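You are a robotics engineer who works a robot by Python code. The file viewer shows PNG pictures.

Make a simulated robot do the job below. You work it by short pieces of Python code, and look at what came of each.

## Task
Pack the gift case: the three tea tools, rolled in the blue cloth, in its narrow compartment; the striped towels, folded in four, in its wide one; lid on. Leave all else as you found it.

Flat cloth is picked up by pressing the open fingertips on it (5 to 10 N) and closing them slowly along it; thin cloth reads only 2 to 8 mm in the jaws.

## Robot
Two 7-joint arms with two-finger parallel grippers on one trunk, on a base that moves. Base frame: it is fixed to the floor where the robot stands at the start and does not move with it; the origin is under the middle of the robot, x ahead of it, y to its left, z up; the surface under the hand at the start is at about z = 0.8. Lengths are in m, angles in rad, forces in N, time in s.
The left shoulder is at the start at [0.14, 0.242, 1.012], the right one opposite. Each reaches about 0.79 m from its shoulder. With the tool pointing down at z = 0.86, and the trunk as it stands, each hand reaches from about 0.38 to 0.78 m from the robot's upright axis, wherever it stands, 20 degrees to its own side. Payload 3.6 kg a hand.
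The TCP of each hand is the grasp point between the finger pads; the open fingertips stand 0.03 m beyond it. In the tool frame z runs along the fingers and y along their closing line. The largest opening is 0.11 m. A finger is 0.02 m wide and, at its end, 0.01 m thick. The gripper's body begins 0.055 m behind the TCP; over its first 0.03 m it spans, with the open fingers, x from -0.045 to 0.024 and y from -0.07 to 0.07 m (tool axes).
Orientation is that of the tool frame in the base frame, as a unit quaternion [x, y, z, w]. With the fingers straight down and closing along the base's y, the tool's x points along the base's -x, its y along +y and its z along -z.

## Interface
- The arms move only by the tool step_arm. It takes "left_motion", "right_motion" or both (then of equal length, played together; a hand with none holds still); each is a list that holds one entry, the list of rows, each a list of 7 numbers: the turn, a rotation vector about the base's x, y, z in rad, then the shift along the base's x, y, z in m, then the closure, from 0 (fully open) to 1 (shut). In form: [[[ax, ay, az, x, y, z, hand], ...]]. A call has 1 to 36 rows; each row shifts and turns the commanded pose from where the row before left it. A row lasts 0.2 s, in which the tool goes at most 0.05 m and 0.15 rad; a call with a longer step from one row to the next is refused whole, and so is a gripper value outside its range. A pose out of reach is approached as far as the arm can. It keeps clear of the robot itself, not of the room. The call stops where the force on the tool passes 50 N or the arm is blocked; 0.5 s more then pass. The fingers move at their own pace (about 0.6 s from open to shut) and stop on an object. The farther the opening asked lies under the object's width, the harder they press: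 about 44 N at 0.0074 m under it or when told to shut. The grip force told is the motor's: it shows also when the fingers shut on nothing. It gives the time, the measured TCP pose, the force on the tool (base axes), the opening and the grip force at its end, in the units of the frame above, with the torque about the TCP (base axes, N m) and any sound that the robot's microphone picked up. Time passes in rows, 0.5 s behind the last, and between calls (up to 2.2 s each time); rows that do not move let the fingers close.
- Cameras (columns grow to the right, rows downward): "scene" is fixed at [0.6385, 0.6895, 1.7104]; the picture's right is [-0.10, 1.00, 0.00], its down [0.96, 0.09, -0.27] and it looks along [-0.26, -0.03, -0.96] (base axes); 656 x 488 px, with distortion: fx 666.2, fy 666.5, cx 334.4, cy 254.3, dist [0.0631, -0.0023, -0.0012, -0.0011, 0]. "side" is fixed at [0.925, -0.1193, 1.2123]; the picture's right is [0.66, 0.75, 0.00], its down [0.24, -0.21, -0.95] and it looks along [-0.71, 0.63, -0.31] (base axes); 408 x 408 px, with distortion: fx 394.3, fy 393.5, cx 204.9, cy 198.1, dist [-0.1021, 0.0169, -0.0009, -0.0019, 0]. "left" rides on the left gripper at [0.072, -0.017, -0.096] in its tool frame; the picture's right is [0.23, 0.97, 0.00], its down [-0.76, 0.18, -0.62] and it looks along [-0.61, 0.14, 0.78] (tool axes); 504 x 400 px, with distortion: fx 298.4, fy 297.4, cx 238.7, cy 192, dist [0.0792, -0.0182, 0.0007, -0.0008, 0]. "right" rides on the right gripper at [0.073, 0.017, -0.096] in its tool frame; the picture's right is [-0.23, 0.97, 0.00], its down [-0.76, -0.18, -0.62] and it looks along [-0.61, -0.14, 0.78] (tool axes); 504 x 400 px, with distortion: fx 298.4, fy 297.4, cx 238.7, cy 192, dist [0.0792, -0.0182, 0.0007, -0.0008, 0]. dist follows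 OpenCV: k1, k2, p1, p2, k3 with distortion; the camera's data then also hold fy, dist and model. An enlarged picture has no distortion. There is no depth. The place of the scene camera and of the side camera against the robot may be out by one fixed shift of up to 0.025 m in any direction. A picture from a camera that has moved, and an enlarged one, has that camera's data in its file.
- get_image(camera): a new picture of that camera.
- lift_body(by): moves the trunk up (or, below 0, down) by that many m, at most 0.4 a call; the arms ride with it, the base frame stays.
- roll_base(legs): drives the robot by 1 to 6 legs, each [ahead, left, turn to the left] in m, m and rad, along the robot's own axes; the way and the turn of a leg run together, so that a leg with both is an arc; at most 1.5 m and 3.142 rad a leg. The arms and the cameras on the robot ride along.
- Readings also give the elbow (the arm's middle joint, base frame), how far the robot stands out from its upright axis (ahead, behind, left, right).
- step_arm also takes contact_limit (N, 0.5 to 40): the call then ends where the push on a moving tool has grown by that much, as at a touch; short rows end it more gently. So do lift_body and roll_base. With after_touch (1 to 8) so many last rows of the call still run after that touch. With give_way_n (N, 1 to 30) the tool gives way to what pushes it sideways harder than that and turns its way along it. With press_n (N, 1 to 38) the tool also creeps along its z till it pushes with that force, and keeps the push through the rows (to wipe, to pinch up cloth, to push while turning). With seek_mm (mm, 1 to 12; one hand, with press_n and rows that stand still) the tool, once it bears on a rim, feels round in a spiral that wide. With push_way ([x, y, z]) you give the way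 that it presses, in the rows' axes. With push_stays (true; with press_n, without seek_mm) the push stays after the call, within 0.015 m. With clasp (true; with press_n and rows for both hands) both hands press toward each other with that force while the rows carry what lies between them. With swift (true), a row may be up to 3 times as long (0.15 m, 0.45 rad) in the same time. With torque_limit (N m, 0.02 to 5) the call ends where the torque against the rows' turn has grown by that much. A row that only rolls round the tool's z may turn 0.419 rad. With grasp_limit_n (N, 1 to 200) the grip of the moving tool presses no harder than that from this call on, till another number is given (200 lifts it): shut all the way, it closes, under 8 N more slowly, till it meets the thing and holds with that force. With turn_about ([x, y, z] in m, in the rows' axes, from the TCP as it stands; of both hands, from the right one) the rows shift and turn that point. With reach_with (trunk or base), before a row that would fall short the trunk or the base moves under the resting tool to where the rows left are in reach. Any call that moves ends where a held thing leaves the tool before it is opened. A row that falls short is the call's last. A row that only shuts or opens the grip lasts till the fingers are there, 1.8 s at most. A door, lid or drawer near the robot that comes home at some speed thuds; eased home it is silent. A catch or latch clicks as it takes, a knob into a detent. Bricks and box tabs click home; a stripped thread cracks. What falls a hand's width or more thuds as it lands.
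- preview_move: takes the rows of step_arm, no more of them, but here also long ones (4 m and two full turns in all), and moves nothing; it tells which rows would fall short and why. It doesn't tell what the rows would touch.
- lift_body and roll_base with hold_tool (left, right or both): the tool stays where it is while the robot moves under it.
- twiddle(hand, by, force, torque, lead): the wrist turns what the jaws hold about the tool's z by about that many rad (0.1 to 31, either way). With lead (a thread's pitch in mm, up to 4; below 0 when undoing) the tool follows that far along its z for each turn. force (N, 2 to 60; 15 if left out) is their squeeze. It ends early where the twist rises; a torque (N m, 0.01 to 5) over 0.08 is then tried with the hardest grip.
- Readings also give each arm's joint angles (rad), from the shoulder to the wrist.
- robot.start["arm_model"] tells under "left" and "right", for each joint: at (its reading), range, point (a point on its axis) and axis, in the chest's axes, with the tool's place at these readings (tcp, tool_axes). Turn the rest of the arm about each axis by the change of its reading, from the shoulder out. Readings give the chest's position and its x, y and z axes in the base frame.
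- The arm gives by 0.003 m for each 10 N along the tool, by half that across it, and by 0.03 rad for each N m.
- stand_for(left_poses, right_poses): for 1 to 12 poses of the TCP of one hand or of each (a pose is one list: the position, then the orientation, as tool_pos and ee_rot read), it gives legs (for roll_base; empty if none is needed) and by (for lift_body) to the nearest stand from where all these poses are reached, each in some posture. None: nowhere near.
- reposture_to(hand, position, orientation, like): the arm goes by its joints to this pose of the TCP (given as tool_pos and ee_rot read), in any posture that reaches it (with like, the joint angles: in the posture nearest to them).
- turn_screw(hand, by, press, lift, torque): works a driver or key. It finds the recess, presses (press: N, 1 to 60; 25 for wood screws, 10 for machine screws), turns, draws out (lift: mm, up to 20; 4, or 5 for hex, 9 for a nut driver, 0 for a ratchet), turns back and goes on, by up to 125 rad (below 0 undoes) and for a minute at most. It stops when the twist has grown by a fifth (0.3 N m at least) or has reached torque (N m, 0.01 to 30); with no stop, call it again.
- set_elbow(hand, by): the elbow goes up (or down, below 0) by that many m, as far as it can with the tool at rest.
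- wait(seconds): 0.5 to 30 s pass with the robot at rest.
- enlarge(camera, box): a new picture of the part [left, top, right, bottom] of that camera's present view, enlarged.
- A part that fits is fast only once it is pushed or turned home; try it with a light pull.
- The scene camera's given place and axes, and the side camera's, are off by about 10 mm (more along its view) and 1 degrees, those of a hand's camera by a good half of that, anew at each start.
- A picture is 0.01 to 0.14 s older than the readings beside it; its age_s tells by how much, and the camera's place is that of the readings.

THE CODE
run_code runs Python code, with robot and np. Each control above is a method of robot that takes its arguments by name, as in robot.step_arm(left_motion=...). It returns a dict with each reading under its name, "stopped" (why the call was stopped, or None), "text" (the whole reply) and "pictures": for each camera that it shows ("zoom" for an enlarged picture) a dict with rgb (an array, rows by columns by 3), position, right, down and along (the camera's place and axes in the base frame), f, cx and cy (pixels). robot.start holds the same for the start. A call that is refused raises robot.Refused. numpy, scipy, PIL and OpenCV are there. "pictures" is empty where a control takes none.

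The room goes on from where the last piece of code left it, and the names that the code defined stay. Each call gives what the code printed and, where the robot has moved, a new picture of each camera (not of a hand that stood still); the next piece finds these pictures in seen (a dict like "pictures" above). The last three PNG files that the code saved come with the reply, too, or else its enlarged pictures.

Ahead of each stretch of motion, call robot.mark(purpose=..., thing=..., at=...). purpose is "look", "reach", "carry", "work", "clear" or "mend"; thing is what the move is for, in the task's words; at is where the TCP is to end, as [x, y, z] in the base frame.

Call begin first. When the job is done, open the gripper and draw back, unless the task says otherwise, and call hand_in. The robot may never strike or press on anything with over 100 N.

Request:
begin()

```text
The code runs in /workdir/runs/start0.
time: 0.0
left_tool_pos: [0.1476, 0.6013, 0.9655]
left_ee_rot: [0.002, 1.0, -0.003, -0.004]
left_wrist_force: [0.0, 0.0, 0.0]
left_torque: [0.0, 0.0, 0.0]
left_grip_width: 0.11
left_grip_force: 0.2
left_joint angles: [2.213, 0.564, 1.119, 1.939, 0.471, 2.154, -0.202]
left_elbow: [0.3749, 0.4309, 1.0983]
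right_tool_pos: [0.3416, 0.0628, 0.9414]
right_ee_rot: [-0.003, 1.0, 0.002, 0.003]
right_wrist_force: [0.0, 0.0, 0.0]
right_torque: [0.0, 0.0, 0.0]
right_grip_width: 0.11
right_grip_force: 0.0
right_joint angles: [2.162, -0.019, -1.353, 1.962, -1.953, 2.049, -1.812]
right_elbow: [0.44, -0.207, 1.0949]
trunk travel left (down, up): [-0.132, 0.631]
robot x, y, heading: [-0.0004, -0.0016, 0.003]
stands out: [0.51, 0.27, 0.67, 0.3]
chest position: [0.1216, 0.0004, 1.0186]
chest axes: [[0.9418, -0.0001, -0.3363], [0.0, 1.0, -0.0003], [0.3363, 0.0002, 0.9418]]
at 0 s; pictures: scene, right, left, side
```

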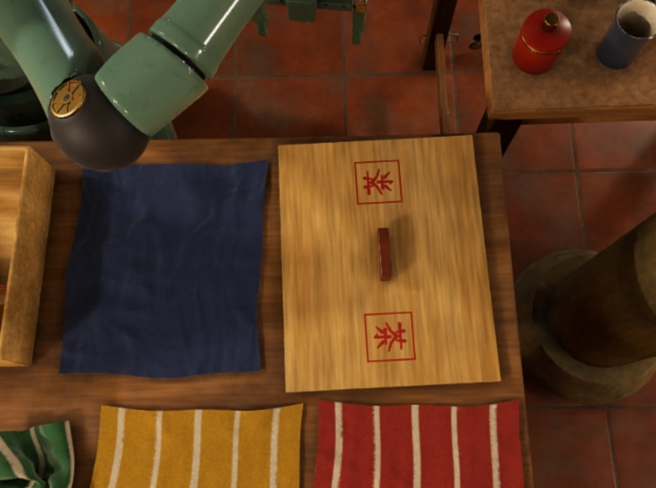

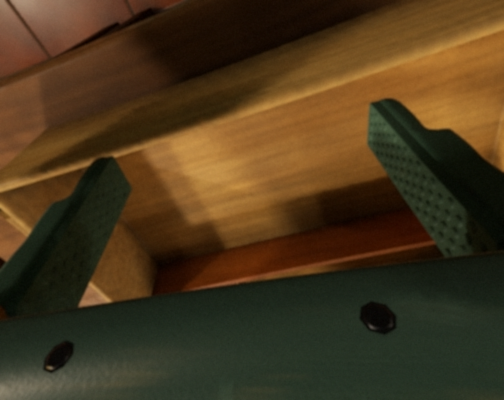

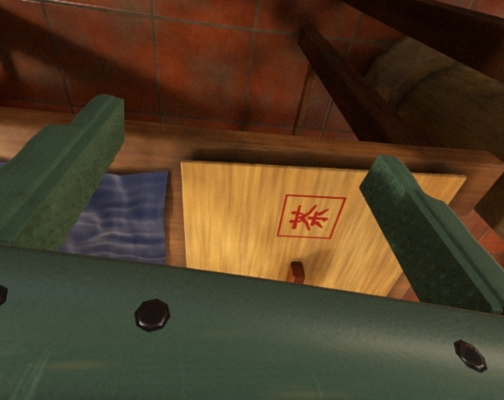

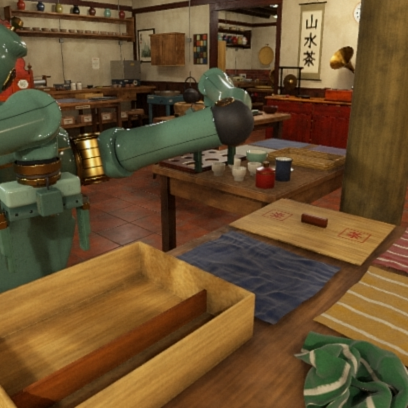

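```python
import numpy as np, cv2
from PIL import Image
print(robot.start.keys())
for k,v in robot.start['pictures'].items():
    print(k,{a:(b if a!='rgb' else b.shape) for a,b in v.items()})
print(robot.start['arm_model'])
def sv(name,rgb,scale=1):
    im=Image.fromarray(np.asarray(rgb).astype(np.uint8))
    if scale!=1: im=im.resize((int(im.width*scale),int(im.height*scale)),Image.LANCZOS)
    im.save(name)
sv('a.png',robot.start['pictures']['scene']['rgb'],2)
sv('b.png',robot.start['pictures']['side']['rgb'],3)
```

```text
dict_keys(['stopped', 'text', 'time', 'left_tool_pos', 'left_ee_rot', 'left_wrist_force', 'left_torque', 'left_grip_width', 'left_grip_force', 'left_joint angles', 'left_elbow', 'right_tool_pos', 'right_ee_rot', 'right_wrist_force', 'right_torque', 'right_grip_width', 'right_grip_force', 'right_joint angles', 'right_elbow', 'trunk travel left (down, up)', 'robot x, y, heading', 'stands out', 'chest position', 'chest axes', 'pictures', 'arm_model'])
scene {'position': array([0.6385, 0.6895, 1.7104]), 'right': array([-0.0964,  0.9953,  0.    ]), 'down': array([ 0.9596,  0.0929, -0.2656]), 'along': array([-0.2644, -0.0256, -0.9641]), 'f': 666.2, 'cx': 334.4, 'cy': 254.3, 'fy': 666.5, 'dist': array([ 0.0631, -0.0023, -0.0012, -0.0011,  0.    ]), 'model': 'radial', 'age_s': 0.095, 'rgb': (488, 656, 3)}
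right {'position': array([0.2693, 0.0796, 1.0365]), 'right': array([0.2227, 0.9749, 0.0038]), 'down': array([ 0.7593, -0.176 ,  0.6265]), 'along': array([ 0.6115, -0.1367, -0.7794]), 'f': 298.4, 'cx': 238.7, 'cy': 192.0, 'fy': 297.4, 'dist': array([ 0.0792, -0.0182,  0.0007, -0.0008,  0.    ]), 'model': 'radial', 'age_s': 0.106, 'rgb': (400, 504, 3)}
left {'position': array([0.0757, 0.5852, 1.0623]), 'right': array([-0.2231,  0.9748, -0.0035]), 'down': array([0.768 , 0.178 , 0.6152]), 'along': array([ 0.6003,  0.1345, -0.7883]), 'f': 298.4, 'cx': 238.7, 'cy': 192.0, 'fy': 297.4, 'dist': array([ 0.0792, -0.0182,  0.0007, -0.0008,  0.    ]), 'model': 'radial', 'age_s': 0.11, 'rgb': (400, 504, 3)}
side {'position': array([ 0.925 , -0.1193,  1.2123]), 'right': array([0.6615, 0.7499, 0.    ]), 'down': array([ 0.2359, -0.2081, -0.9492]), 'along': array([-0.7119,  0.6279, -0.3146]), 'f': 394.3, 'cx': 204.9, 'cy': 198.1, 'fy': 393.5, 'dist': array([-0.1021,  0.0169, -0.0009, -0.0019,  0.    ]), 'model': 'radial', 'age_s': 0.1, 'rgb': (408, 408, 3)}
{'left': {'at': [2.2122, 0.56392, 1.11841, 1.93924, 0.47054, 2.15443, -0.20263], 'range': [[-1.15192, 2.96706], [-0.40143, 2.56563], [-2.56563, 2.56563], [0.03491, 2.51327], [-2.86234, 2.86234], [-2.86234, 2.86234], [-3.00197, 3.00197]], 'point': [[0.0193, 0.1734, 0.0001], [0.0193, 0.2415, 0.0002], [0.0826, 0.2915, 0.0475], [0.2116, 0.4304, 0.1599], [0.1451, 0.5005, 0.1629], [-0.0208, 0.6017, 0.1386], [-0.0027, 0.6014, 0.0866]], 'axis': [[0.0001, -1.0, -0.0002], [-0.5988, -0.0002, 0.8009], [-0.6768, -0.5344, -0.5062], [-0.3515, -0.3696, 0.8601], [0.8472, -0.5166, 0.1242], [-0.0039, -0.8469, 0.5318], [-0.3284, 0.004, 0.9445]], 'slides': [False, False, False, False, False, False, False], 'tcp': [0.0416, 0.6009, -0.0409], 'tool_axes': [[-0.9445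, 0.004, -0.3284], [0.0051, 1.0, -0.0025], [0.3284, -0.004, -0.9445]]}, 'right': {'at': [2.16229, -0.0185, -1.3528, 1.96227, -1.9532, 2.04867, -1.81218], 'range': [[-1.15192, 2.96706], [-0.40143, 2.56563], [-2.56563, 2.56563], [0.03491, 2.51327], [-2.86234, 2.86234], [-2.86234, 2.86234], [-3.00197, 3.00197]], 'point': [[0.0193, -0.1739, 0.0001], [0.0193, -0.242, 0.0], [0.097, -0.2402, 0.0523], [0.2742, -0.2078, 0.1791], [0.2543, -0.1139, 0.1909], [0.1677, 0.0614, 0.1799], [0.1865, 0.0616, 0.1282]], 'axis': [[0.0001, -1.0, -0.0002], [0.5581, 0.0002, -0.8297], [0.8296, 0.0184, 0.558], [-0.5416, -0.2165, 0.8123], [-0.442, 0.8952, -0.0561], [-0.6205, 0.2049, -0.757], [0.3418, 0.0042, -0.9398]], 'slides': [False, False, False, False, False, False, False], 'tcp': [0.2327, 0.0622, 0.0013], 'tool_axes': [[-0.9398, -0.005, -0.3418], [-0.0061, 1.0, 0.0022], [0.3418, 0.0042, -0.9398]]}}
at 0 s; pictures: a.png, b.png
```

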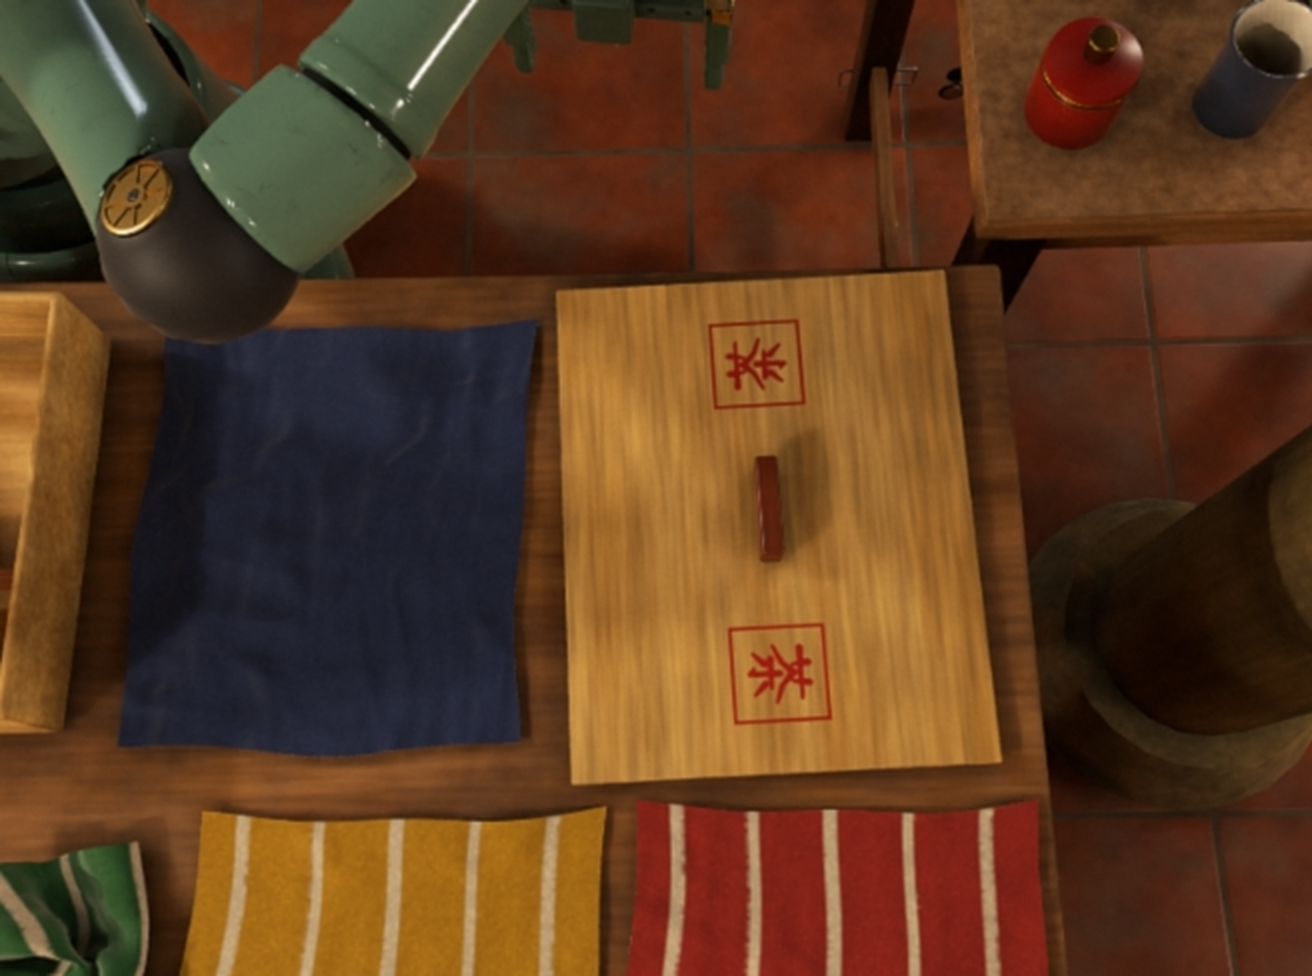

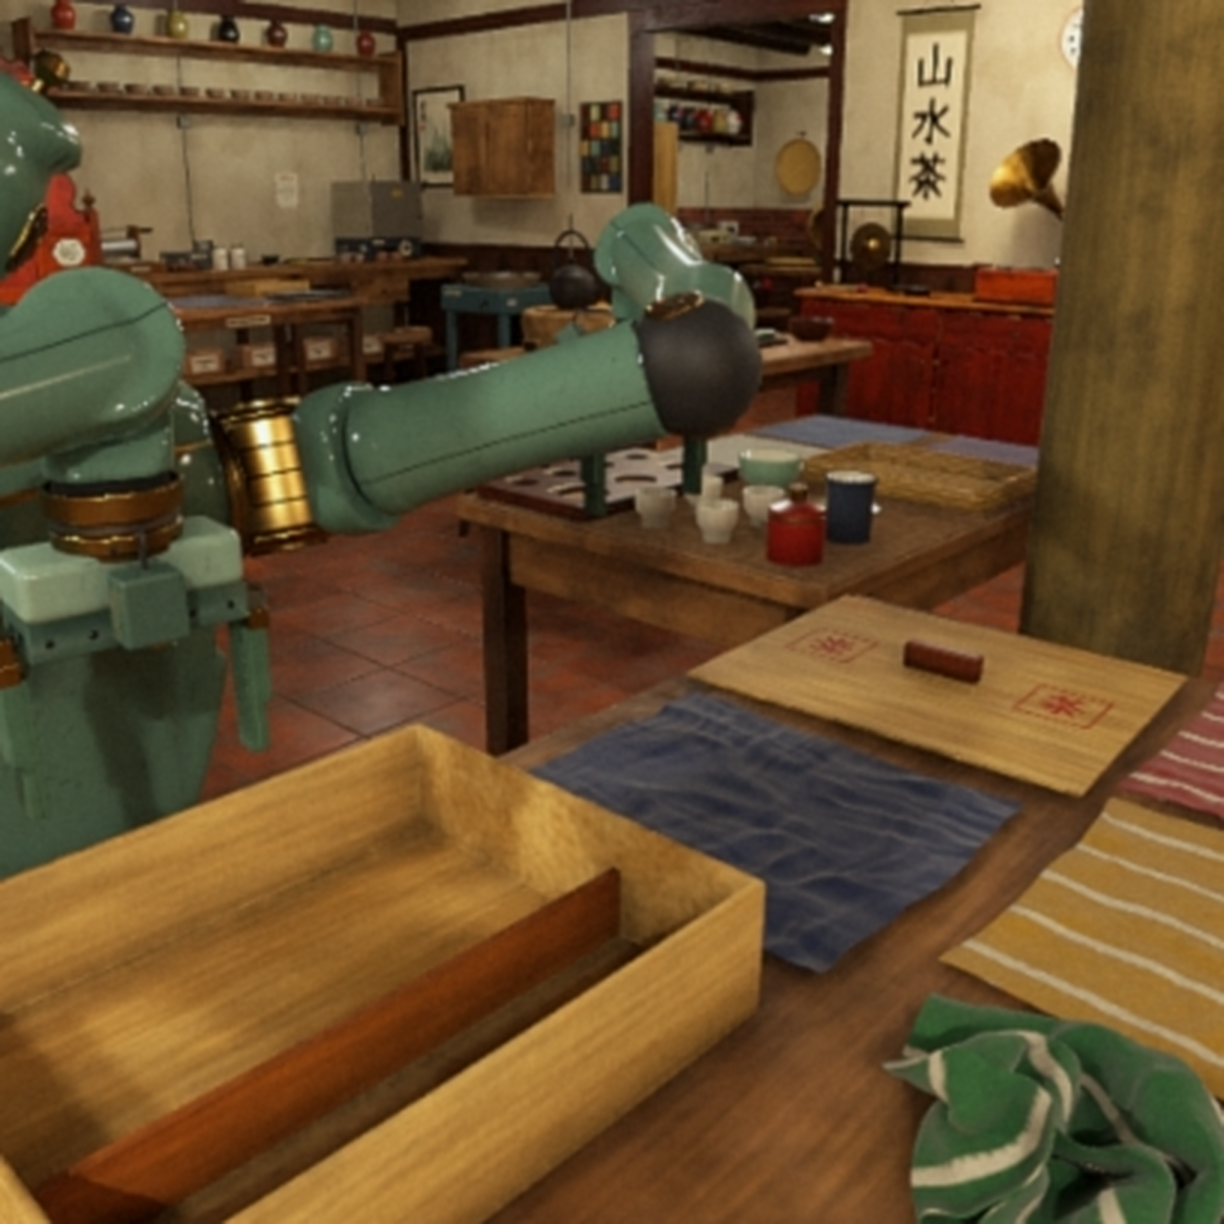

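```python
from scipy.spatial.transform import Rotation as Rot
np.set_printoptions(precision=4,suppress=True,linewidth=150)
def Kof(p):
    return np.array([[p['f'],0,p['cx']],[0,p.get('fy',p['f']),p['cy']],[0,0,1.]])
def Dof(p):
    d=p.get('dist',None)
    return np.zeros(5) if d is None else np.array(d,float)
def Rof(p): return np.stack([p['right'],p['down'],p['along']],1)
def ray(p,uv):
    uv=np.array(uv,float).reshape(-1,1,2)
    n=cv2.undistortPointsIter(uv,Kof(p),Dof(p),None,None,(cv2.TERM_CRITERIA_COUNT|cv2.TERM_CRITERIA_EPS,50,1e-9)).reshape(-1,2)
    d=np.c_[n,np.ones(len(n))]@Rof(p).T
    return d/np.linalg.norm(d,axis=1,keepdims=True)
def onz(p,uv,z):
    d=ray(p,uv); o=np.array(p['position'])
    t=(z-o[2])/d[:,2]
    r=o+d*t[:,None]
    return r[0] if len(r)==1 else r
def proj(p,X):
    X=np.array(X,float).reshape(-1,3)
    Xc=(X-np.array(p['position']))@Rof(p)
    uv,_=cv2.projectPoints(Xc,np.zeros(3),np.zeros(3),Kof(p),Dof(p))
    uv=uv.reshape(-1,2)
    return uv[0] if len(uv)==1 else uv
def tri(obs):
    A=np.zeros((3,3));b=np.zeros(3)
    for p,uv in obs:
        d=ray(p,uv)[0];o=np.array(p['position']);M=np.eye(3)-np.outer(d,d);A+=M;b+=M@o
    X=np.linalg.solve(A,b)
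    err=[np.linalg.norm(np.cross(X-np.array(p['position']),ray(p,uv)[0])) for p,uv in obs]
    return X,np.array(err)
S0=robot.start['pictures']
sc,sd=S0['scene'],S0['side']
pairs={'lid near-right(x-,y-)':((278.5,146),(690/3,675/3)),
'lid x-,y+':((472,135.5),(845/3,596/3)),
'lid x+,y-':((286,391.5),(1080/3,793/3)),
'lid x+,y+':((500.5,381),(1188/3,677/3)),
'blue x+,y-':((60,372.5),(822/3,972/3)),
'blue x+,y+':((260.5,370),(1022/3,807/3)),
'blue x-,y+':((269,160.5),(700/3,692/3)),
'yellow x-,y-':((101.5,406),(942/3,959/3)),
'yellow x-,y+':((303,403),(1110/3,798/3)),
'case x-,y+ top':((28,147),(416/3,726/3)),
'case x+,y+ top':((0,365),(764/3,882/3)),
'case x+,y+ bottom':((32,365),(758/3,1005/3)),
}
for k,(a,b) in pairs.items():
    print(k,*tri([(sc,a),(sd,b)]))
```

```text
lid near-right(x-,y-) [0.2409 0.5704 0.8167] [0.0021 0.0021]
lid x-,y+ [0.1968 0.8482 0.8176] [0.0007 0.0007]
lid x+,y- [0.5872 0.6212 0.8161] [0.0018 0.0018]
lid x+,y+ [0.5459 0.9007 0.816 ] [0.0016 0.0016]
blue x+,y- [0.5907 0.324  0.8138] [0.0031 0.0031]
blue x+,y+ [0.5625 0.5837 0.8091] [0.0023 0.0023]
blue x-,y+ [0.2633 0.5592 0.8112] [0.0031 0.0031]
yellow x-,y- [0.6281 0.3849 0.812 ] [0.0029 0.0029]
yellow x-,y+ [0.5995 0.6447 0.8083] [0.002 0.002]
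case x-,y+ top [0.306  0.2514 0.886 ] [0.0008 0.0008]
case x+,y+ top [0.5886 0.2795 0.8874] [0.0011 0.0011]
case x+,y+ bottom [0.5828 0.2827 0.8079] [0.0018 0.0018]
at 0 s; pictures: none, as the robot has not moved
```

```python
r=robot.enlarge(camera='side',box=[140,120,360,230]); sv('a.png',r['pictures']['zoom']['rgb'],1.5)
print(r['pictures']['zoom']['rgb'].shape,{k:v for k,v in r['pictures']['zoom'].items() if k!='rgb'})
r=robot.enlarge(camera='side',box=[0,230,270,408]); sv('b.png',r['pictures']['zoom']['rgb'],1.5)
r=robot.enlarge(camera='side',box=[270,270,408,408]); sv('c.png',r['pictures']['zoom']['rgb'],1.5)
```

```text
(408, 408, 3) {'position': array([ 0.925 , -0.1193,  1.2123]), 'right': array([0.6615, 0.7499, 0.    ]), 'down': array([ 0.2359, -0.2081, -0.9492]), 'along': array([-0.7119,  0.6279, -0.3146]), 'f': 718.6, 'cx': 118.8, 'cy': 246.9, 'age_s': 0.1}
at 0 s; pictures: a.png, b.png, c.png
```

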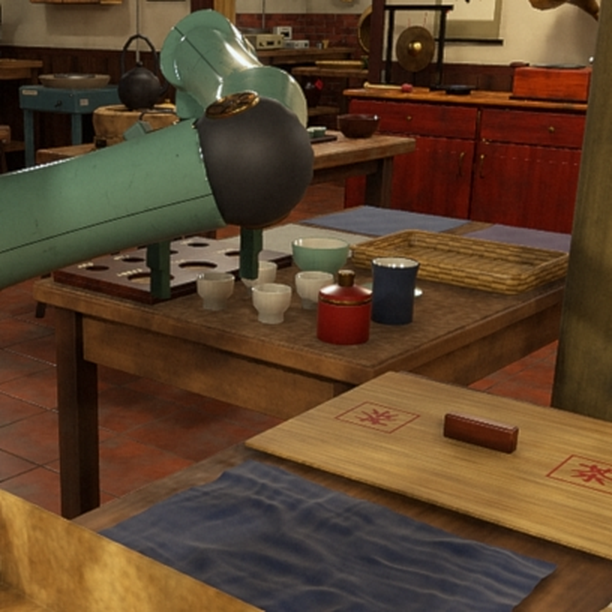

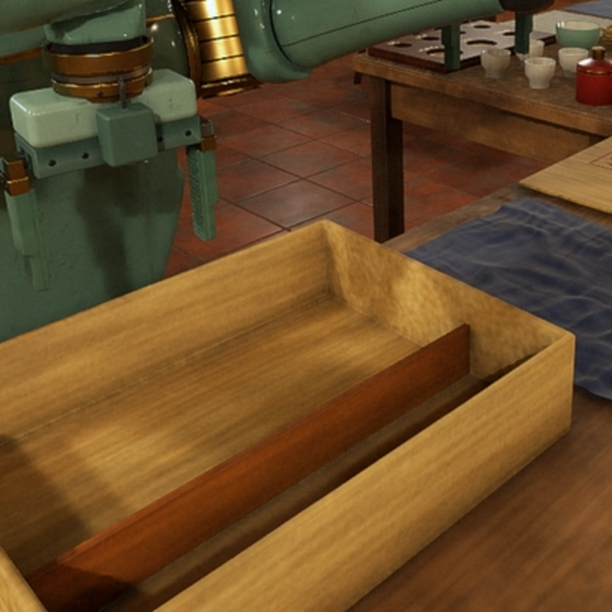

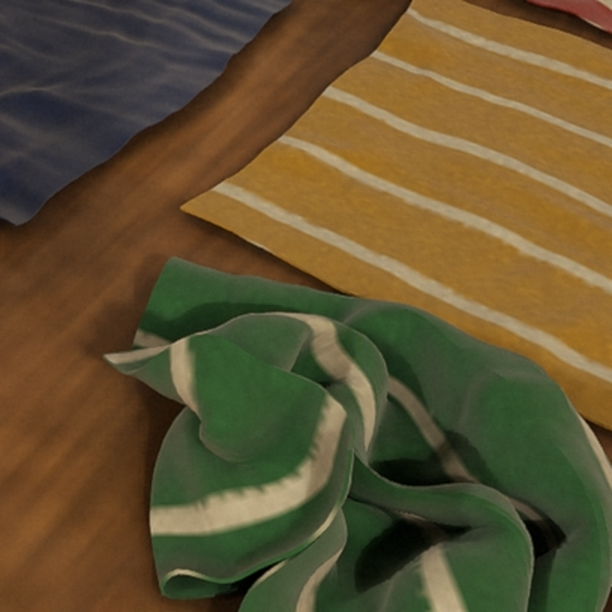

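```python
R0=Rot.from_quat([0,1,0,0])
def ori(yaw=0,pitch=0,roll=0):
    # yaw about z (deg); pitch>0: fingers point toward hand's forward (+x at yaw 0); roll>0: fingers point toward +y at yaw 0
    return Rot.from_euler('z',yaw,degrees=True)*Rot.from_euler('y',-pitch,degrees=True)*Rot.from_euler('x',roll,degrees=True)*R0
ST={k:v for k,v in robot.start.items() if k not in('pictures','arm_model','text')}
GR={'left':0.0,'right':0.0}
def upd(r):
    for k,v in r.items():
        if k not in('pictures','text'): ST[k]=v
    return r
def pose(h): return np.array(ST[h+'_tool_pos'],float),Rot.from_quat(ST[h+'_ee_rot'])
def cl(w): return float(np.clip(1-w/0.11,0,1))
def rows_from(h,pts,start=None):
    p,R=start if start else pose(h); out=[]
    for q,Q,g in pts:
        out.append([*map(float,(Q*R.inv()).as_rotvec()),*map(float,np.array(q)-p),float(g)]); p,R=np.array(q),Q
    return out
def seg(a,b,n,ease=False):
    pa,Ra,ga=a;pb,Rb,gb=b; rv=(Rb*Ra.inv()).as_rotvec(); out=[]
    for i in range(1,n+1):
        s=i/n
        if ease: s=0.5*s+0.5*(s*s*(3-2*s))
        out.append((np.array(pa)+(np.array(pb)-np.array(pa))*s,Rot.from_rotvec(rv*s)*Ra,ga+(gb-ga)*s))
    return out
def nrows(a,b,v,w):
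    return max(1,int(np.ceil(np.linalg.norm(np.array(b[0])-np.array(a[0]))/v-1e-6)),int(np.ceil((b[1]*a[1].inv()).magnitude()/w-1e-6)))
def plan(wps,v=0.035,w=0.12):
    # wps: dict hand -> list of (pos,rot,grip); equal lengths
    cur={h:(*pose(h),GR[h]) for h in wps}; pts={h:[] for h in wps}
    m=len(next(iter(wps.values()))); vs=v if hasattr(v,'__len__') else [v]*m
    for i in range(m):
        nx={}
        for h in wps:
            p,R,g=wps[h][i]
            nx[h]=(cur[h][0] if p is None else np.array(p,float),cur[h][1] if R is None else R,cur[h][2] if g is None else g)
        n=max(nrows(cur[h],nx[h],vs[i],w) for h in wps)
        for h in wps: pts[h]+=seg(cur[h],nx[h],n)
        cur=nx
    return pts
def show(r=None):
    for h in('left','right'):
        p,R=pose(h); e=(R*R0.inv()).as_euler('ZYX',degrees=True)
        print(h,p,'ypr',np.round([e[0],-e[1],e[2]],1),'F',ST[h+'_wrist_force'],'w',ST[h+'_grip_width'],'gf',ST[h+'_grip_force'],'elb',ST[h+'_elbow'])
    print('t',ST['time'],'base',ST['robot x, y, heading'],'stopped:',ST.get('stopped'))
def play(pts,**kw):
    rows={h:rows_from(h,pts[h]) for h in pts}; n=len(next(iter(rows.values()))); r=None
    for i in range(0,n,36):
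        r=upd(robot.step_arm(**{h+'_motion':[rows[h][i:i+36]] for h in rows},**kw))
        for h in rows: GR[h]=rows[h][i:i+36][-1][6]
        extra=[l for l in r['text'].split('\n') if not any(l.startswith(s) for s in('left_','right_','time','trunk travel','robot x','stands out','chest'))]
        if extra: print('>>',' | '.join(extra))
        if r['stopped']: print('STOPPED',r['stopped']); break
    return r
def go(v=0.035,w=0.12,left=None,right=None,**kw):
    wps={h:x for h,x in(('left',left),('right',right)) if x is not None}
    return play(plan(wps,v,w),**kw)
def prev(left=None,right=None):
    a={}
    for h,x in(('left',left),('right',right)):
        if x is not None: a[h+'_motion']=[rows_from(h,[(np.array(p),R,0 if g is None else g) for p,R,g in x])]
    r=robot.preview_move(**a); print(r['text']); return r
r=prev(right=[((0.36,0.0,1.08),ori(0),0),((0.40,-0.10,1.22),ori(-10),0)])
print(r.keys())
```

```text
every row is in reach
dict_keys(['stopped', 'text', 'every row is in reach', 'pictures'])
at 0 s; pictures: scene, side
```

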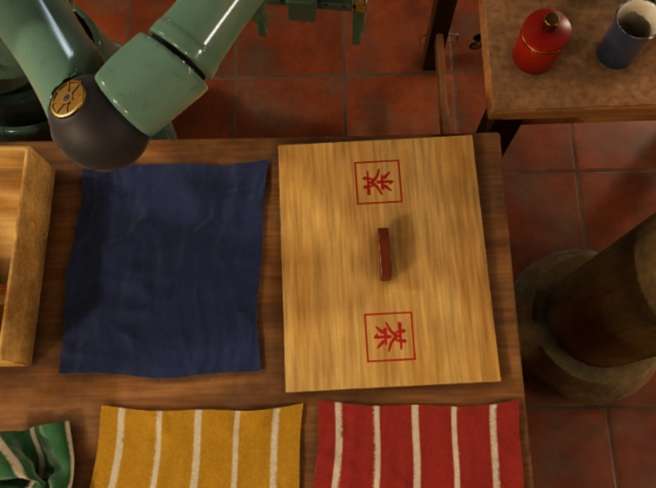

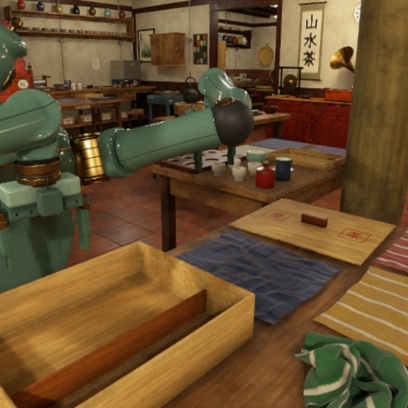

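```python
robot.mark(purpose='look',thing='the three tea tools',at=[0.37,-0.06,1.2])
r=go(right=[((0.35,0.03,1.05),ori(-3),0),((0.37,-0.06,1.20),ori(-8),0)])
show()
P1=r['pictures']['right']
sv('a.png',P1['rgb'],2.5)
```

```text
>> right joints allow a turn about the tool's z of: [5.585, -0.349]
left [0.1476 0.6014 0.9658] ypr [-0.2 -0.5 -0.3] F [0.0, 0.0, -0.2] w 0.11 gf 0.1 elb [0.3749, 0.4309, 1.0983]
right [ 0.369  -0.0606  1.2006] ypr [-7.8 -0.   0. ] F [0.2, 0.0, 0.0] w 0.11 gf 0.0 elb [0.3228, -0.3129, 1.256]
t 2.8 base [-0.0004, -0.0016, 0.003] stopped: None
Traceback (most recent call last):
  File "code5", line 5, in <module>
    P1=r['pictures']['right']
       ~~~~~~~~~~~~~^^^^^^^^^
KeyError: 'right'
at 3 s; pictures: scene, right, side
```

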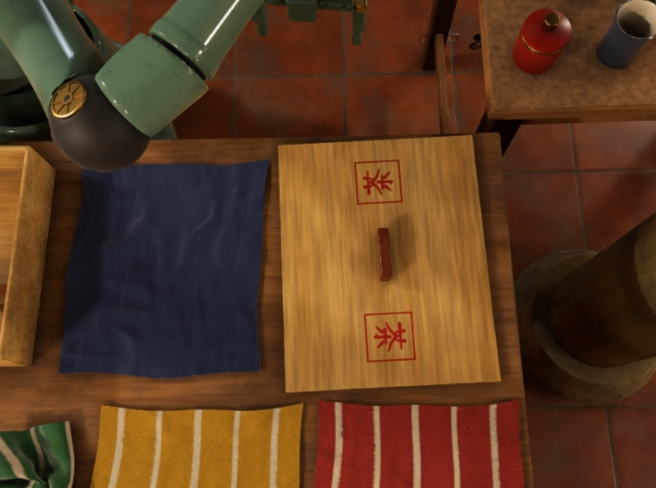

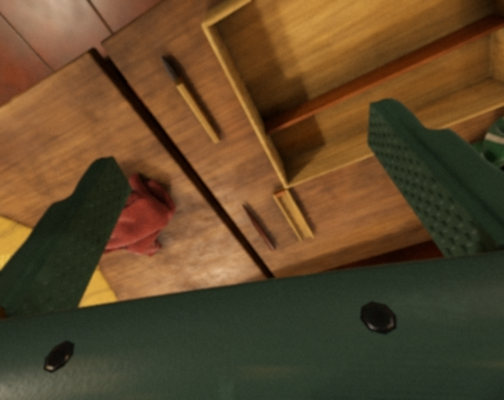

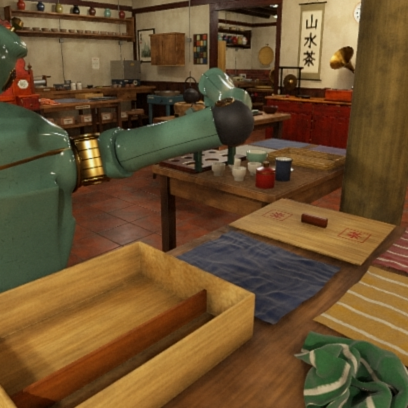

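```python
P1=seen['right']; print({k:v for k,v in P1.items() if k!='rgb'})
sv('a.png',P1['rgb'],2.5)
def zoom(cam,box,name=None,s=2):
    z=robot.enlarge(camera=cam,box=[int(b) for b in box])['pictures']['zoom']
    if name: sv(name,z['rgb'],s)
    return z
Z1=zoom('right',[140,40,250,150],'b.png'); Z2=zoom('right',[225,170,325,270],'c.png')
print(Z1['rgb'].shape,{k:v for k,v in Z1.items() if k!='rgb'})
```

```text
{'position': array([ 0.3003, -0.0334,  1.2966]), 'right': array([ 0.3582,  0.9337, -0.0001]), 'down': array([ 0.7297, -0.2798,  0.624 ]), 'along': array([ 0.5825, -0.2236, -0.7814]), 'f': 298.4, 'cx': 238.7, 'cy': 192.0, 'fy': 297.4, 'dist': array([ 0.0792, -0.0182,  0.0007, -0.0008,  0.    ]), 'model': 'radial', 'age_s': 0.096}
(396, 504, 3) {'position': array([ 0.3003, -0.0334,  1.2966]), 'right': array([ 0.3582,  0.9337, -0.0001]), 'down': array([ 0.7297, -0.2798,  0.624 ]), 'along': array([ 0.5825, -0.2236, -0.7814]), 'f': 1091.4, 'cx': 410.0, 'cy': 548.1, 'age_s': 0.096}
at 3 s; pictures: a.png, b.png, c.png
```

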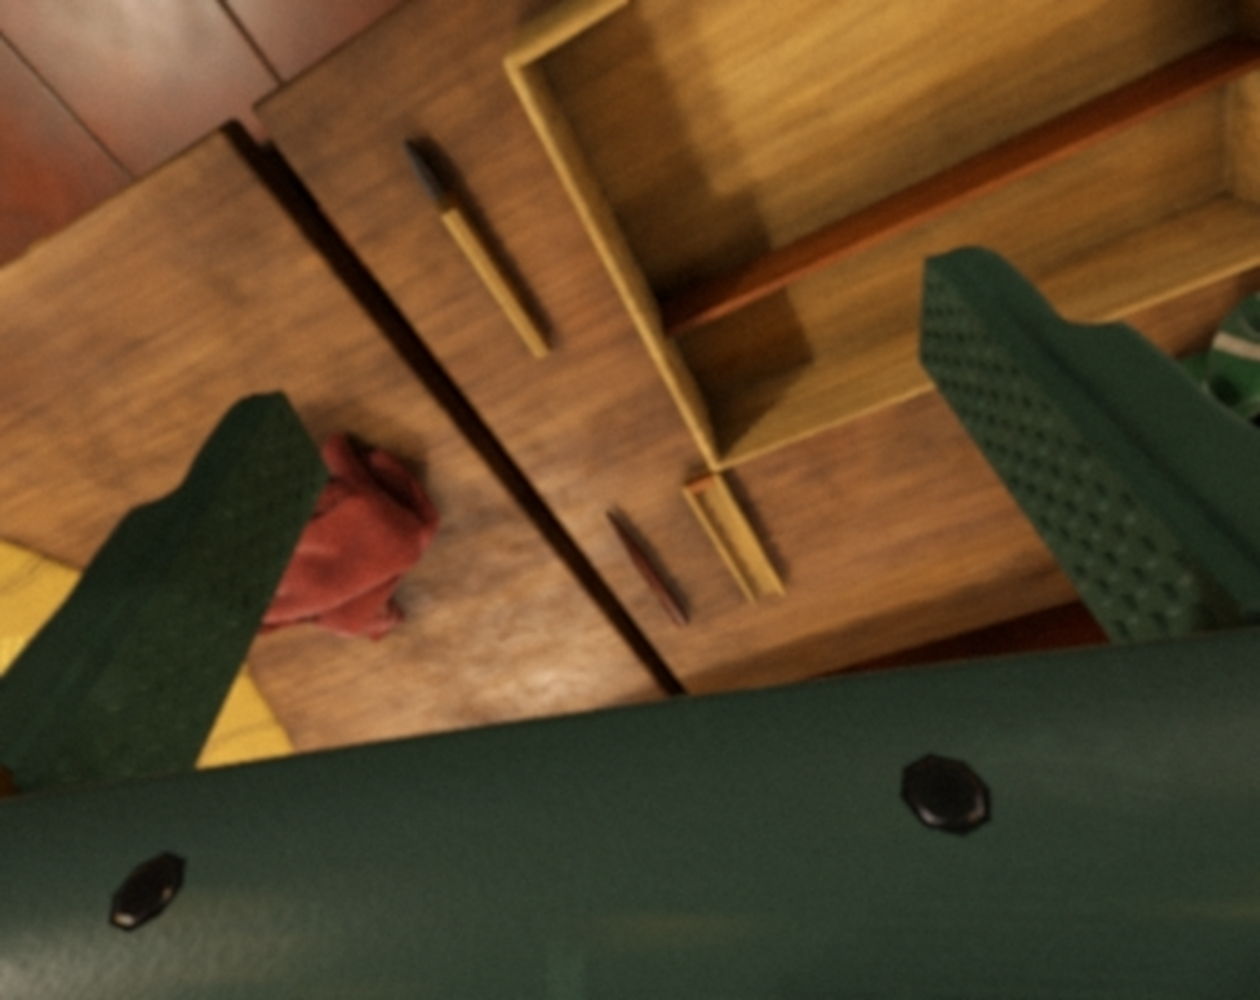

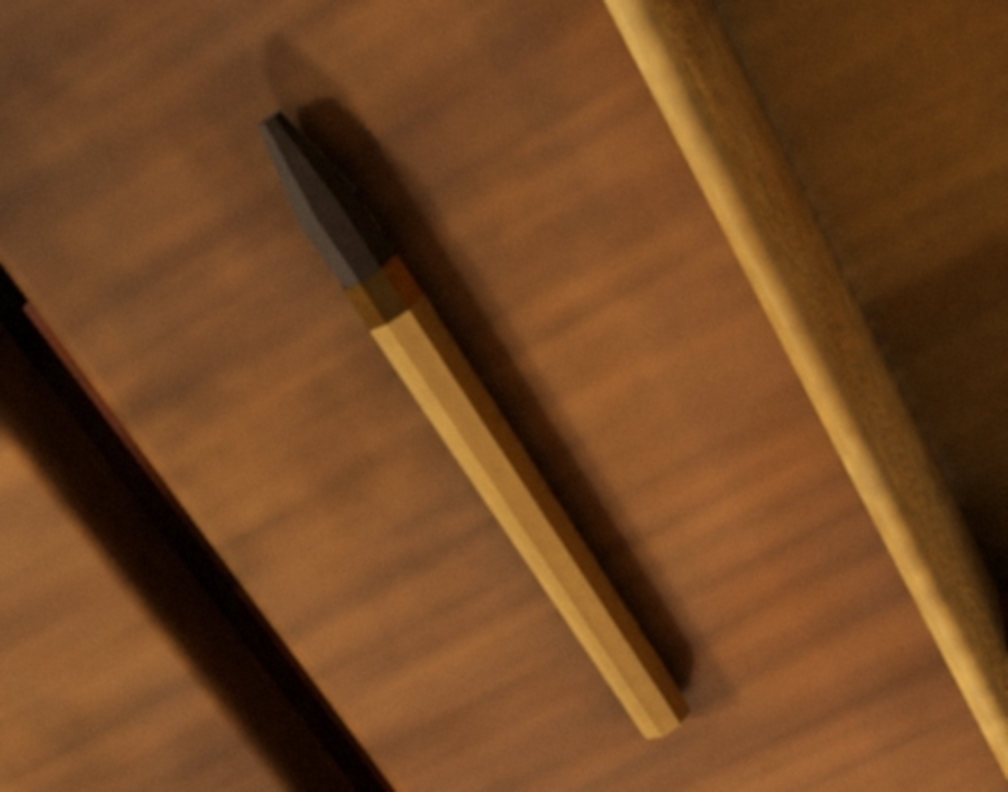

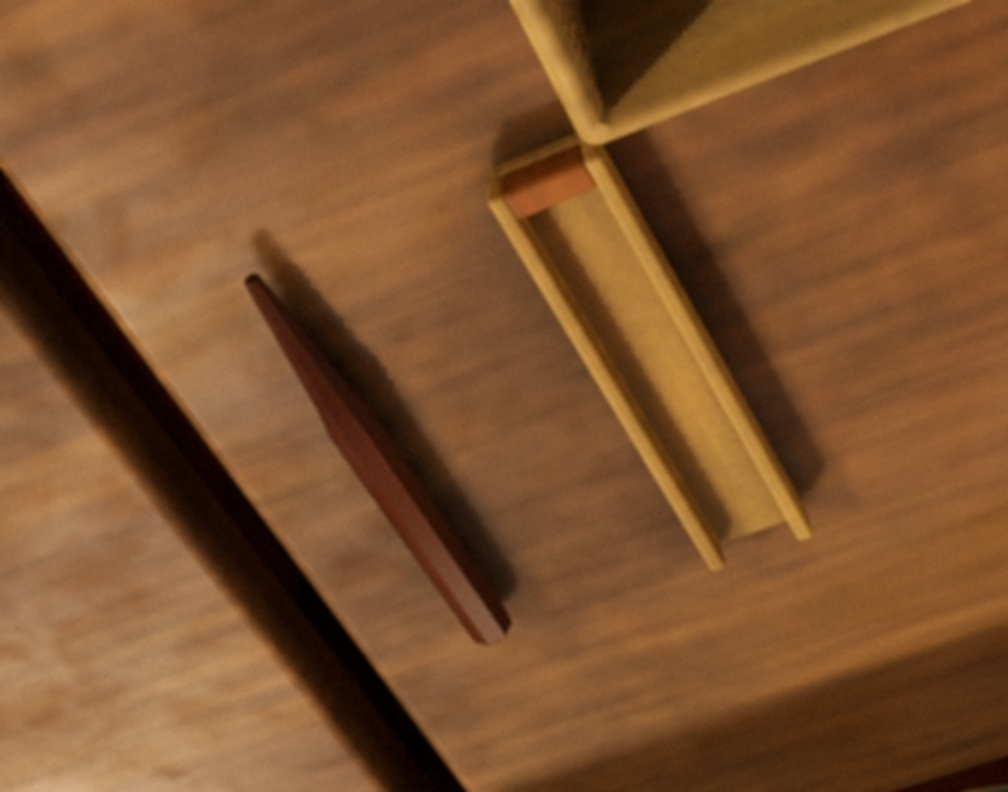

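```python
Z3=zoom('right',[0,160,190,320],'a.png',2.5)
def ortho(p,z,xr,yr,res=0.001,grid=0.05):
    # picture: up = +x , left = +y
    xs=np.arange(xr[1],xr[0],-res); ys=np.arange(yr[1],yr[0],-res)
    X,Y=np.meshgrid(xs,ys,indexing='ij'); P=np.stack([X,Y,np.full_like(X,z)],-1).reshape(-1,3)
    Xc=(P-np.array(p['position']))@Rof(p); ok=Xc[:,2]>0.01
    x=Xc[:,0]/np.maximum(Xc[:,2],1e-3);y=Xc[:,1]/np.maximum(Xc[:,2],1e-3);r2=x*x+y*y;d=Dof(p)
    ok&=r2<2.0
    k=1+d[0]*r2+d[1]*r2*r2+d[4]*r2**3
    xd=x*k+2*d[2]*x*y+d[3]*(r2+2*x*x); yd=y*k+d[2]*(r2+2*y*y)+2*d[3]*x*y
    u=xd*p['f']+p['cx'];v=yd*p.get('fy',p['f'])+p['cy'];u[~ok]=-10
    im=cv2.remap(np.ascontiguousarray(p['rgb']),u.reshape(X.shape).astype(np.float32),v.reshape(X.shape).astype(np.float32),cv2.INTER_CUBIC)
    if grid:
        ov=im.copy()
        for g in np.arange(np.ceil(xr[0]/grid)*grid,xr[1],grid):
            i=int(round((xr[1]-g)/res)); cv2.line(ov,(0,i),(im.shape[1],i),(0,255,255),1)
        for g in np.arange(np.ceil(yr[0]/grid)*grid,yr[1],grid):
            j=int(round((yr[1]-g)/res)); cv2.line(ov,(j,0),(j,im.shape[0]),(0,255,255),1)
        im=cv2.addWeighted(im,0.75,ov,0.25,0)
        for g in np.arange(np.ceil(xr[0]/grid)*grid,xr[1],grid):
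            i=int(round((xr[1]-g)/res)); cv2.putText(im,'%.2f'%g,(2,i-2),0,0.4,(255,255,255),1)
        for g in np.arange(np.ceil(yr[0]/grid)*grid,yr[1],grid):
            j=int(round((yr[1]-g)/res)); cv2.putText(im,'%.2f'%g,(j+2,12),0,0.4,(255,255,255),1)
    return im
sv('b.png',ortho(P1,0.805,(0.15,1.15),(-0.85,0.5),0.001))
sv('c.png',ortho(sc,0.805,(0.15,0.85),(0.15,1.1),0.0008))
```

```text
at 3 s; pictures: a.png, b.png, c.png
```

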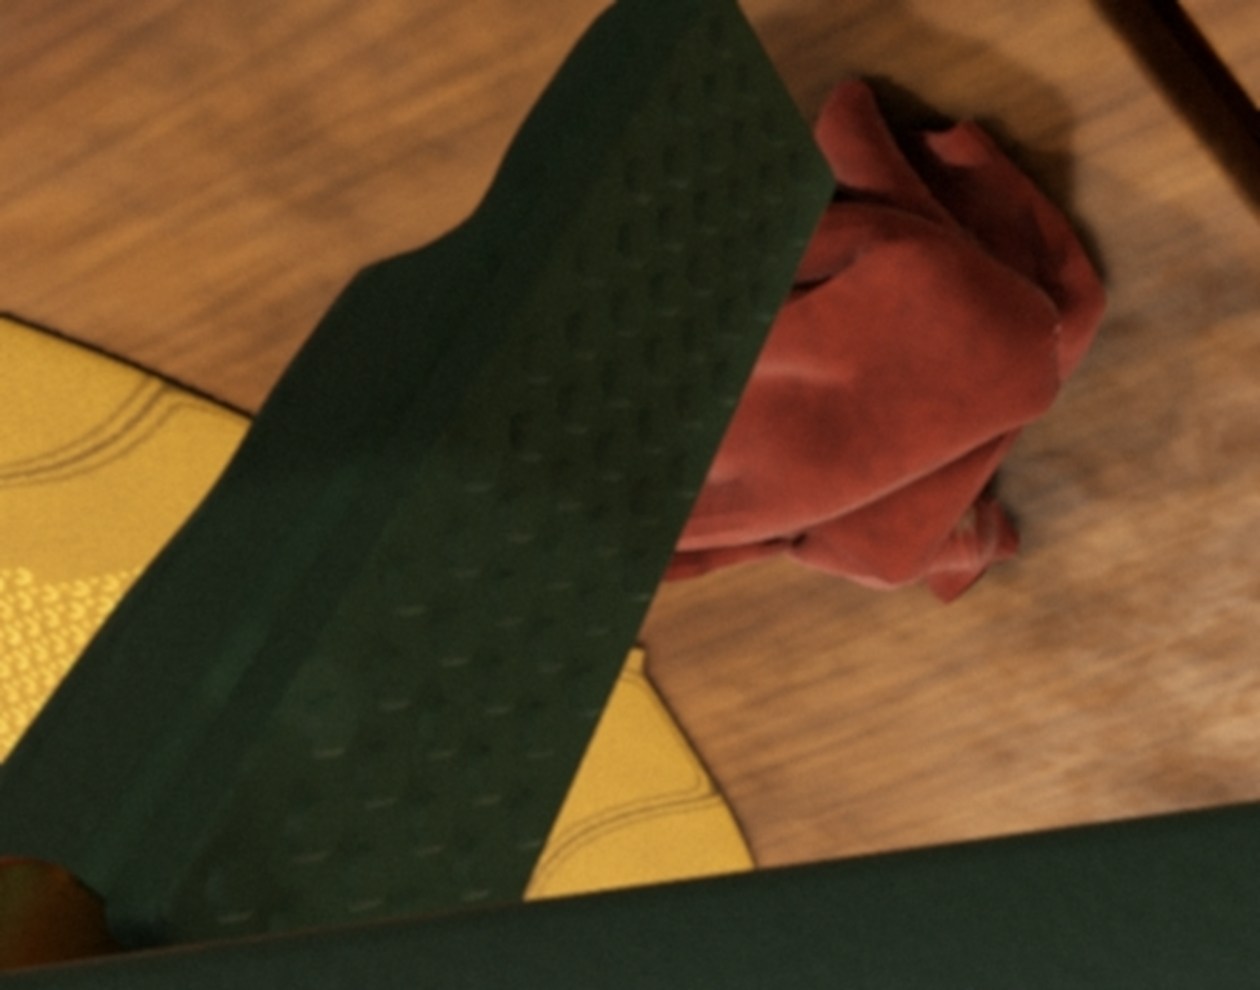

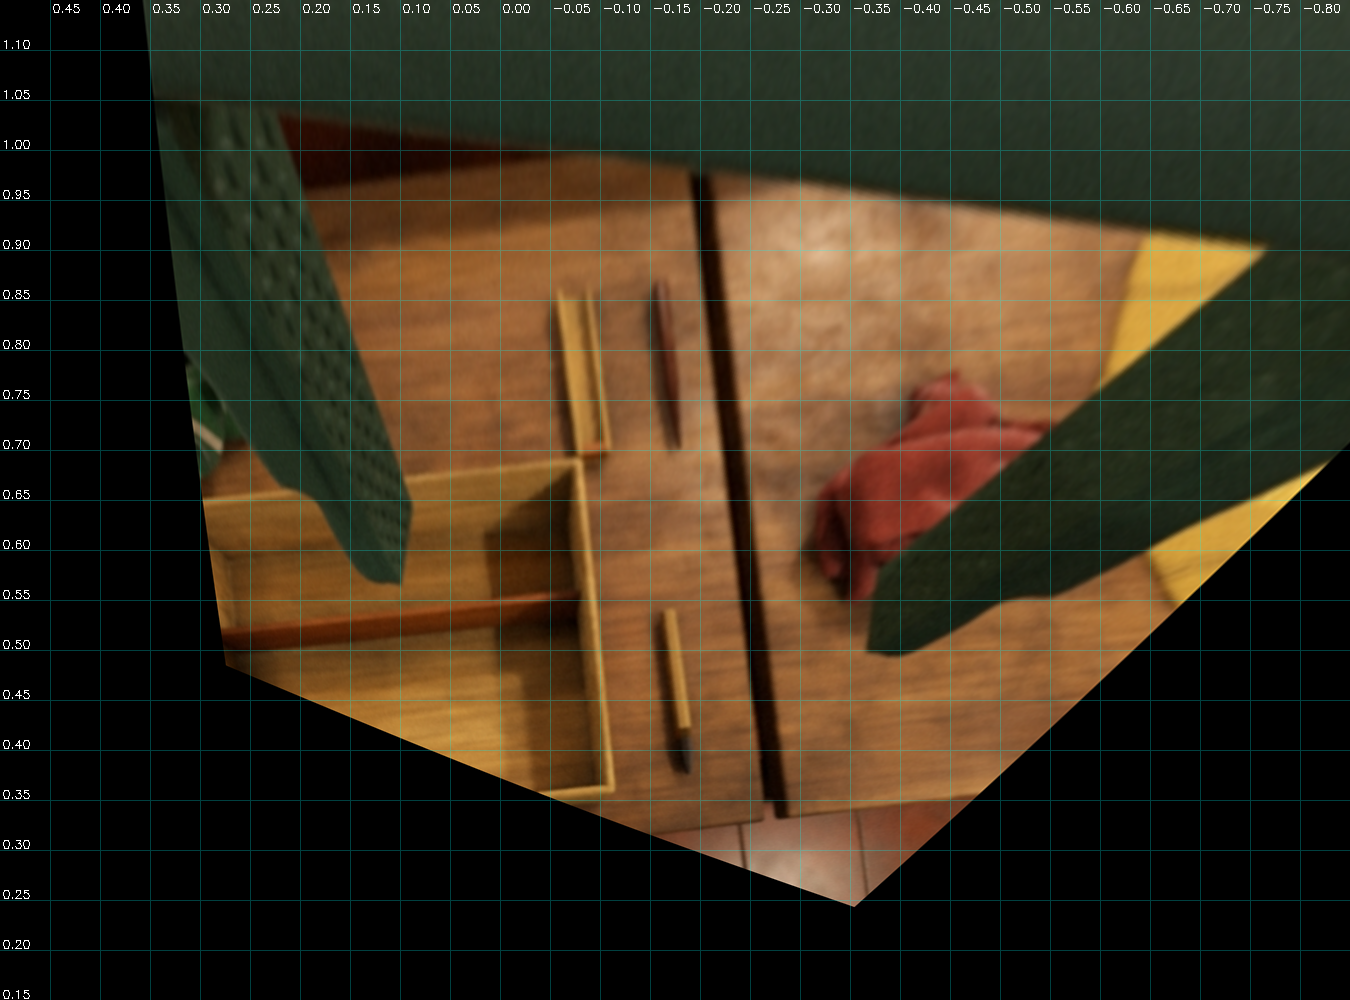

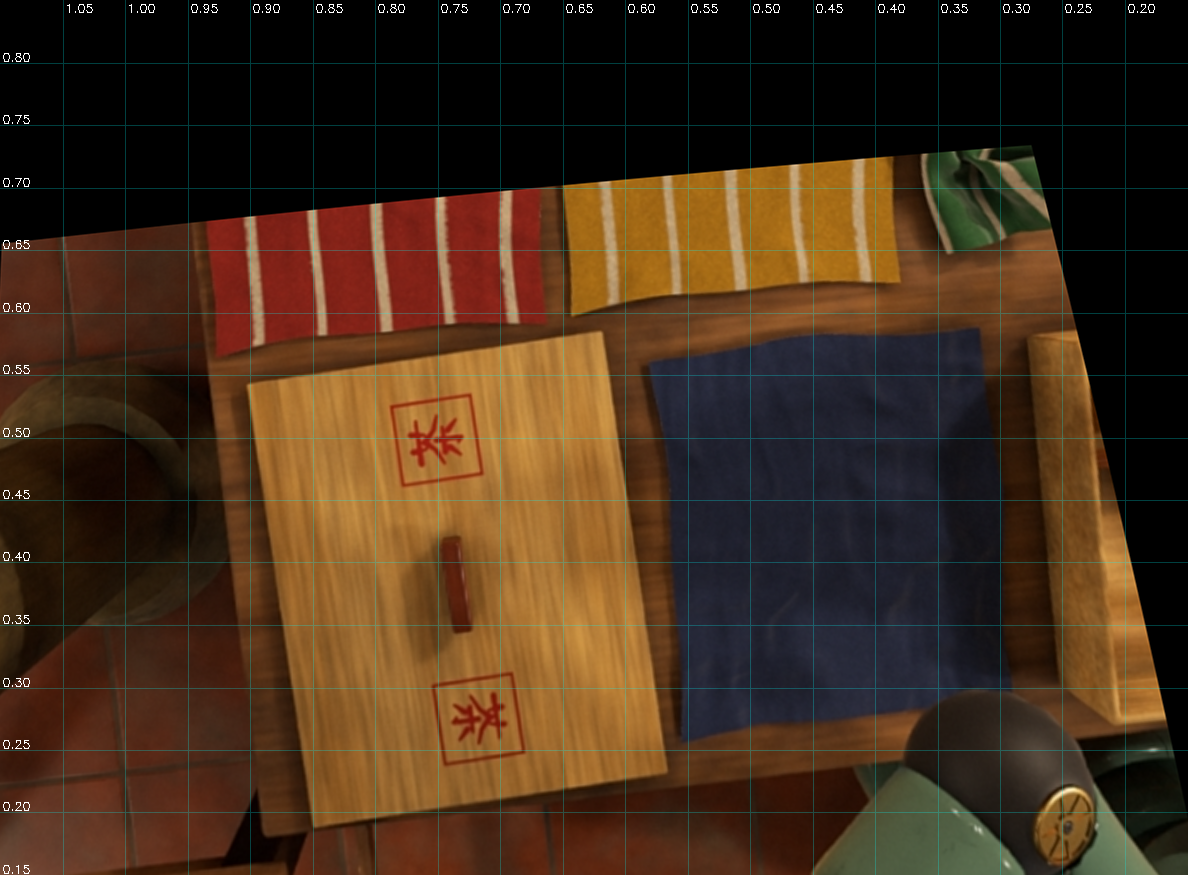

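```python
ZT=0.805
def d(a,b): return np.linalg.norm(np.array(a)-np.array(b))
f=lambda Z,u,v,z: onz(Z,(u/2,v/2),z)
print('brush tip',f(Z1,271,118,ZT+.007),'butt',f(Z1,668,728,ZT+.007),'w',d(f(Z1,371,328,ZT+.007),f(Z1,427,297,ZT+.007)),d(f(Z1,640,735,ZT+.007),f(Z1,688,710,ZT+.007)))
print('pick tip',f(Z2,252,278,ZT+.006),'butt',f(Z2,492,632,ZT+.006),'w',d(f(Z2,332,438,ZT+.006),f(Z2,370,415,ZT+.006)),d(f(Z2,474,641,ZT+.006),f(Z2,510,622,ZT+.006)))
for h in(0.012,0.016):
    a,b,c,e=[f(Z2,*q,ZT+h) for q in((489,203),(711,569),(811,533),(603,148))]
    print('scoop',a,b,c,e,'outer',d(b,c),'inner',d(f(Z2,722,564,ZT+h),f(Z2,799,537,ZT+h)),'len',d(a,b))
print('scoop floor end',f(Z2,730,541,ZT+.003),f(Z2,785,522,ZT+.003))
for n,uv in(('near-right outer',(505/2.5,62/2.5)),('far-right outer',(714/2.5,470/2.5))):
    print(n,onz(P1,uv,0.886))
print('near right w/ start right cam',tri([(P1,(507/2.5,63/2.5)),(S0['right'],(-6,193))]))
Zc1=zoom('right',[185,0,345,200],'a.png',2.5)
Zc2=zoom('right',[400,0,504,130],'b.png',2.5)
def q7(p,R): return [*map(float,p),*map(float,R.as_quat())]
for name,ps in(('tools',[q7((0.46,-0.175,0.835),ori(7)),q7((0.785,-0.165,0.835),ori(7)),q7((0.775,-0.08,0.835),ori(7)),q7((0.775,-0.08,0.92),ori(7))]),):
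    print(name,robot.stand_for(right_poses=ps)['text'])
```

```text
brush tip [ 0.3758 -0.1855  0.812 ] butt [ 0.5378 -0.1653  0.812 ] w 0.014840044213793195 0.014180497129688678
pick tip [ 0.6992 -0.1767  0.811 ] butt [ 0.8627 -0.1581  0.811 ] w 0.014058784550345964 0.013821474772308696
scoop [ 0.6921 -0.1078  0.817 ] [ 0.8518 -0.087   0.817 ] [ 0.847  -0.0557  0.817 ] [ 0.6851 -0.0751  0.817 ] outer 0.03165873852568848 inner 0.024257723551393603 len 0.16101641138012188
scoop [ 0.6889 -0.1072  0.821 ] [ 0.8472 -0.0865  0.821 ] [ 0.8424 -0.0555  0.821 ] [ 0.6819 -0.0747  0.821 ] outer 0.031394695668927115 inner 0.02405540725822103 len 0.15967348884984567
scoop floor end [ 0.852  -0.0797  0.808 ] [ 0.8497 -0.0624  0.808 ]
near-right outer [ 0.3508 -0.0998  0.886 ]
far-right outer [ 0.6272 -0.0715  0.886 ]
near right w/ start right cam (array([ 0.3537, -0.0988,  0.8829]), array([0.002, 0.002]))
tools legs: [[0.15, 0.075, 0.0], [0.0, 0.0, 0.524]]
by: 0.2
at 3 s; pictures: scene, side, a.png, b.png
```

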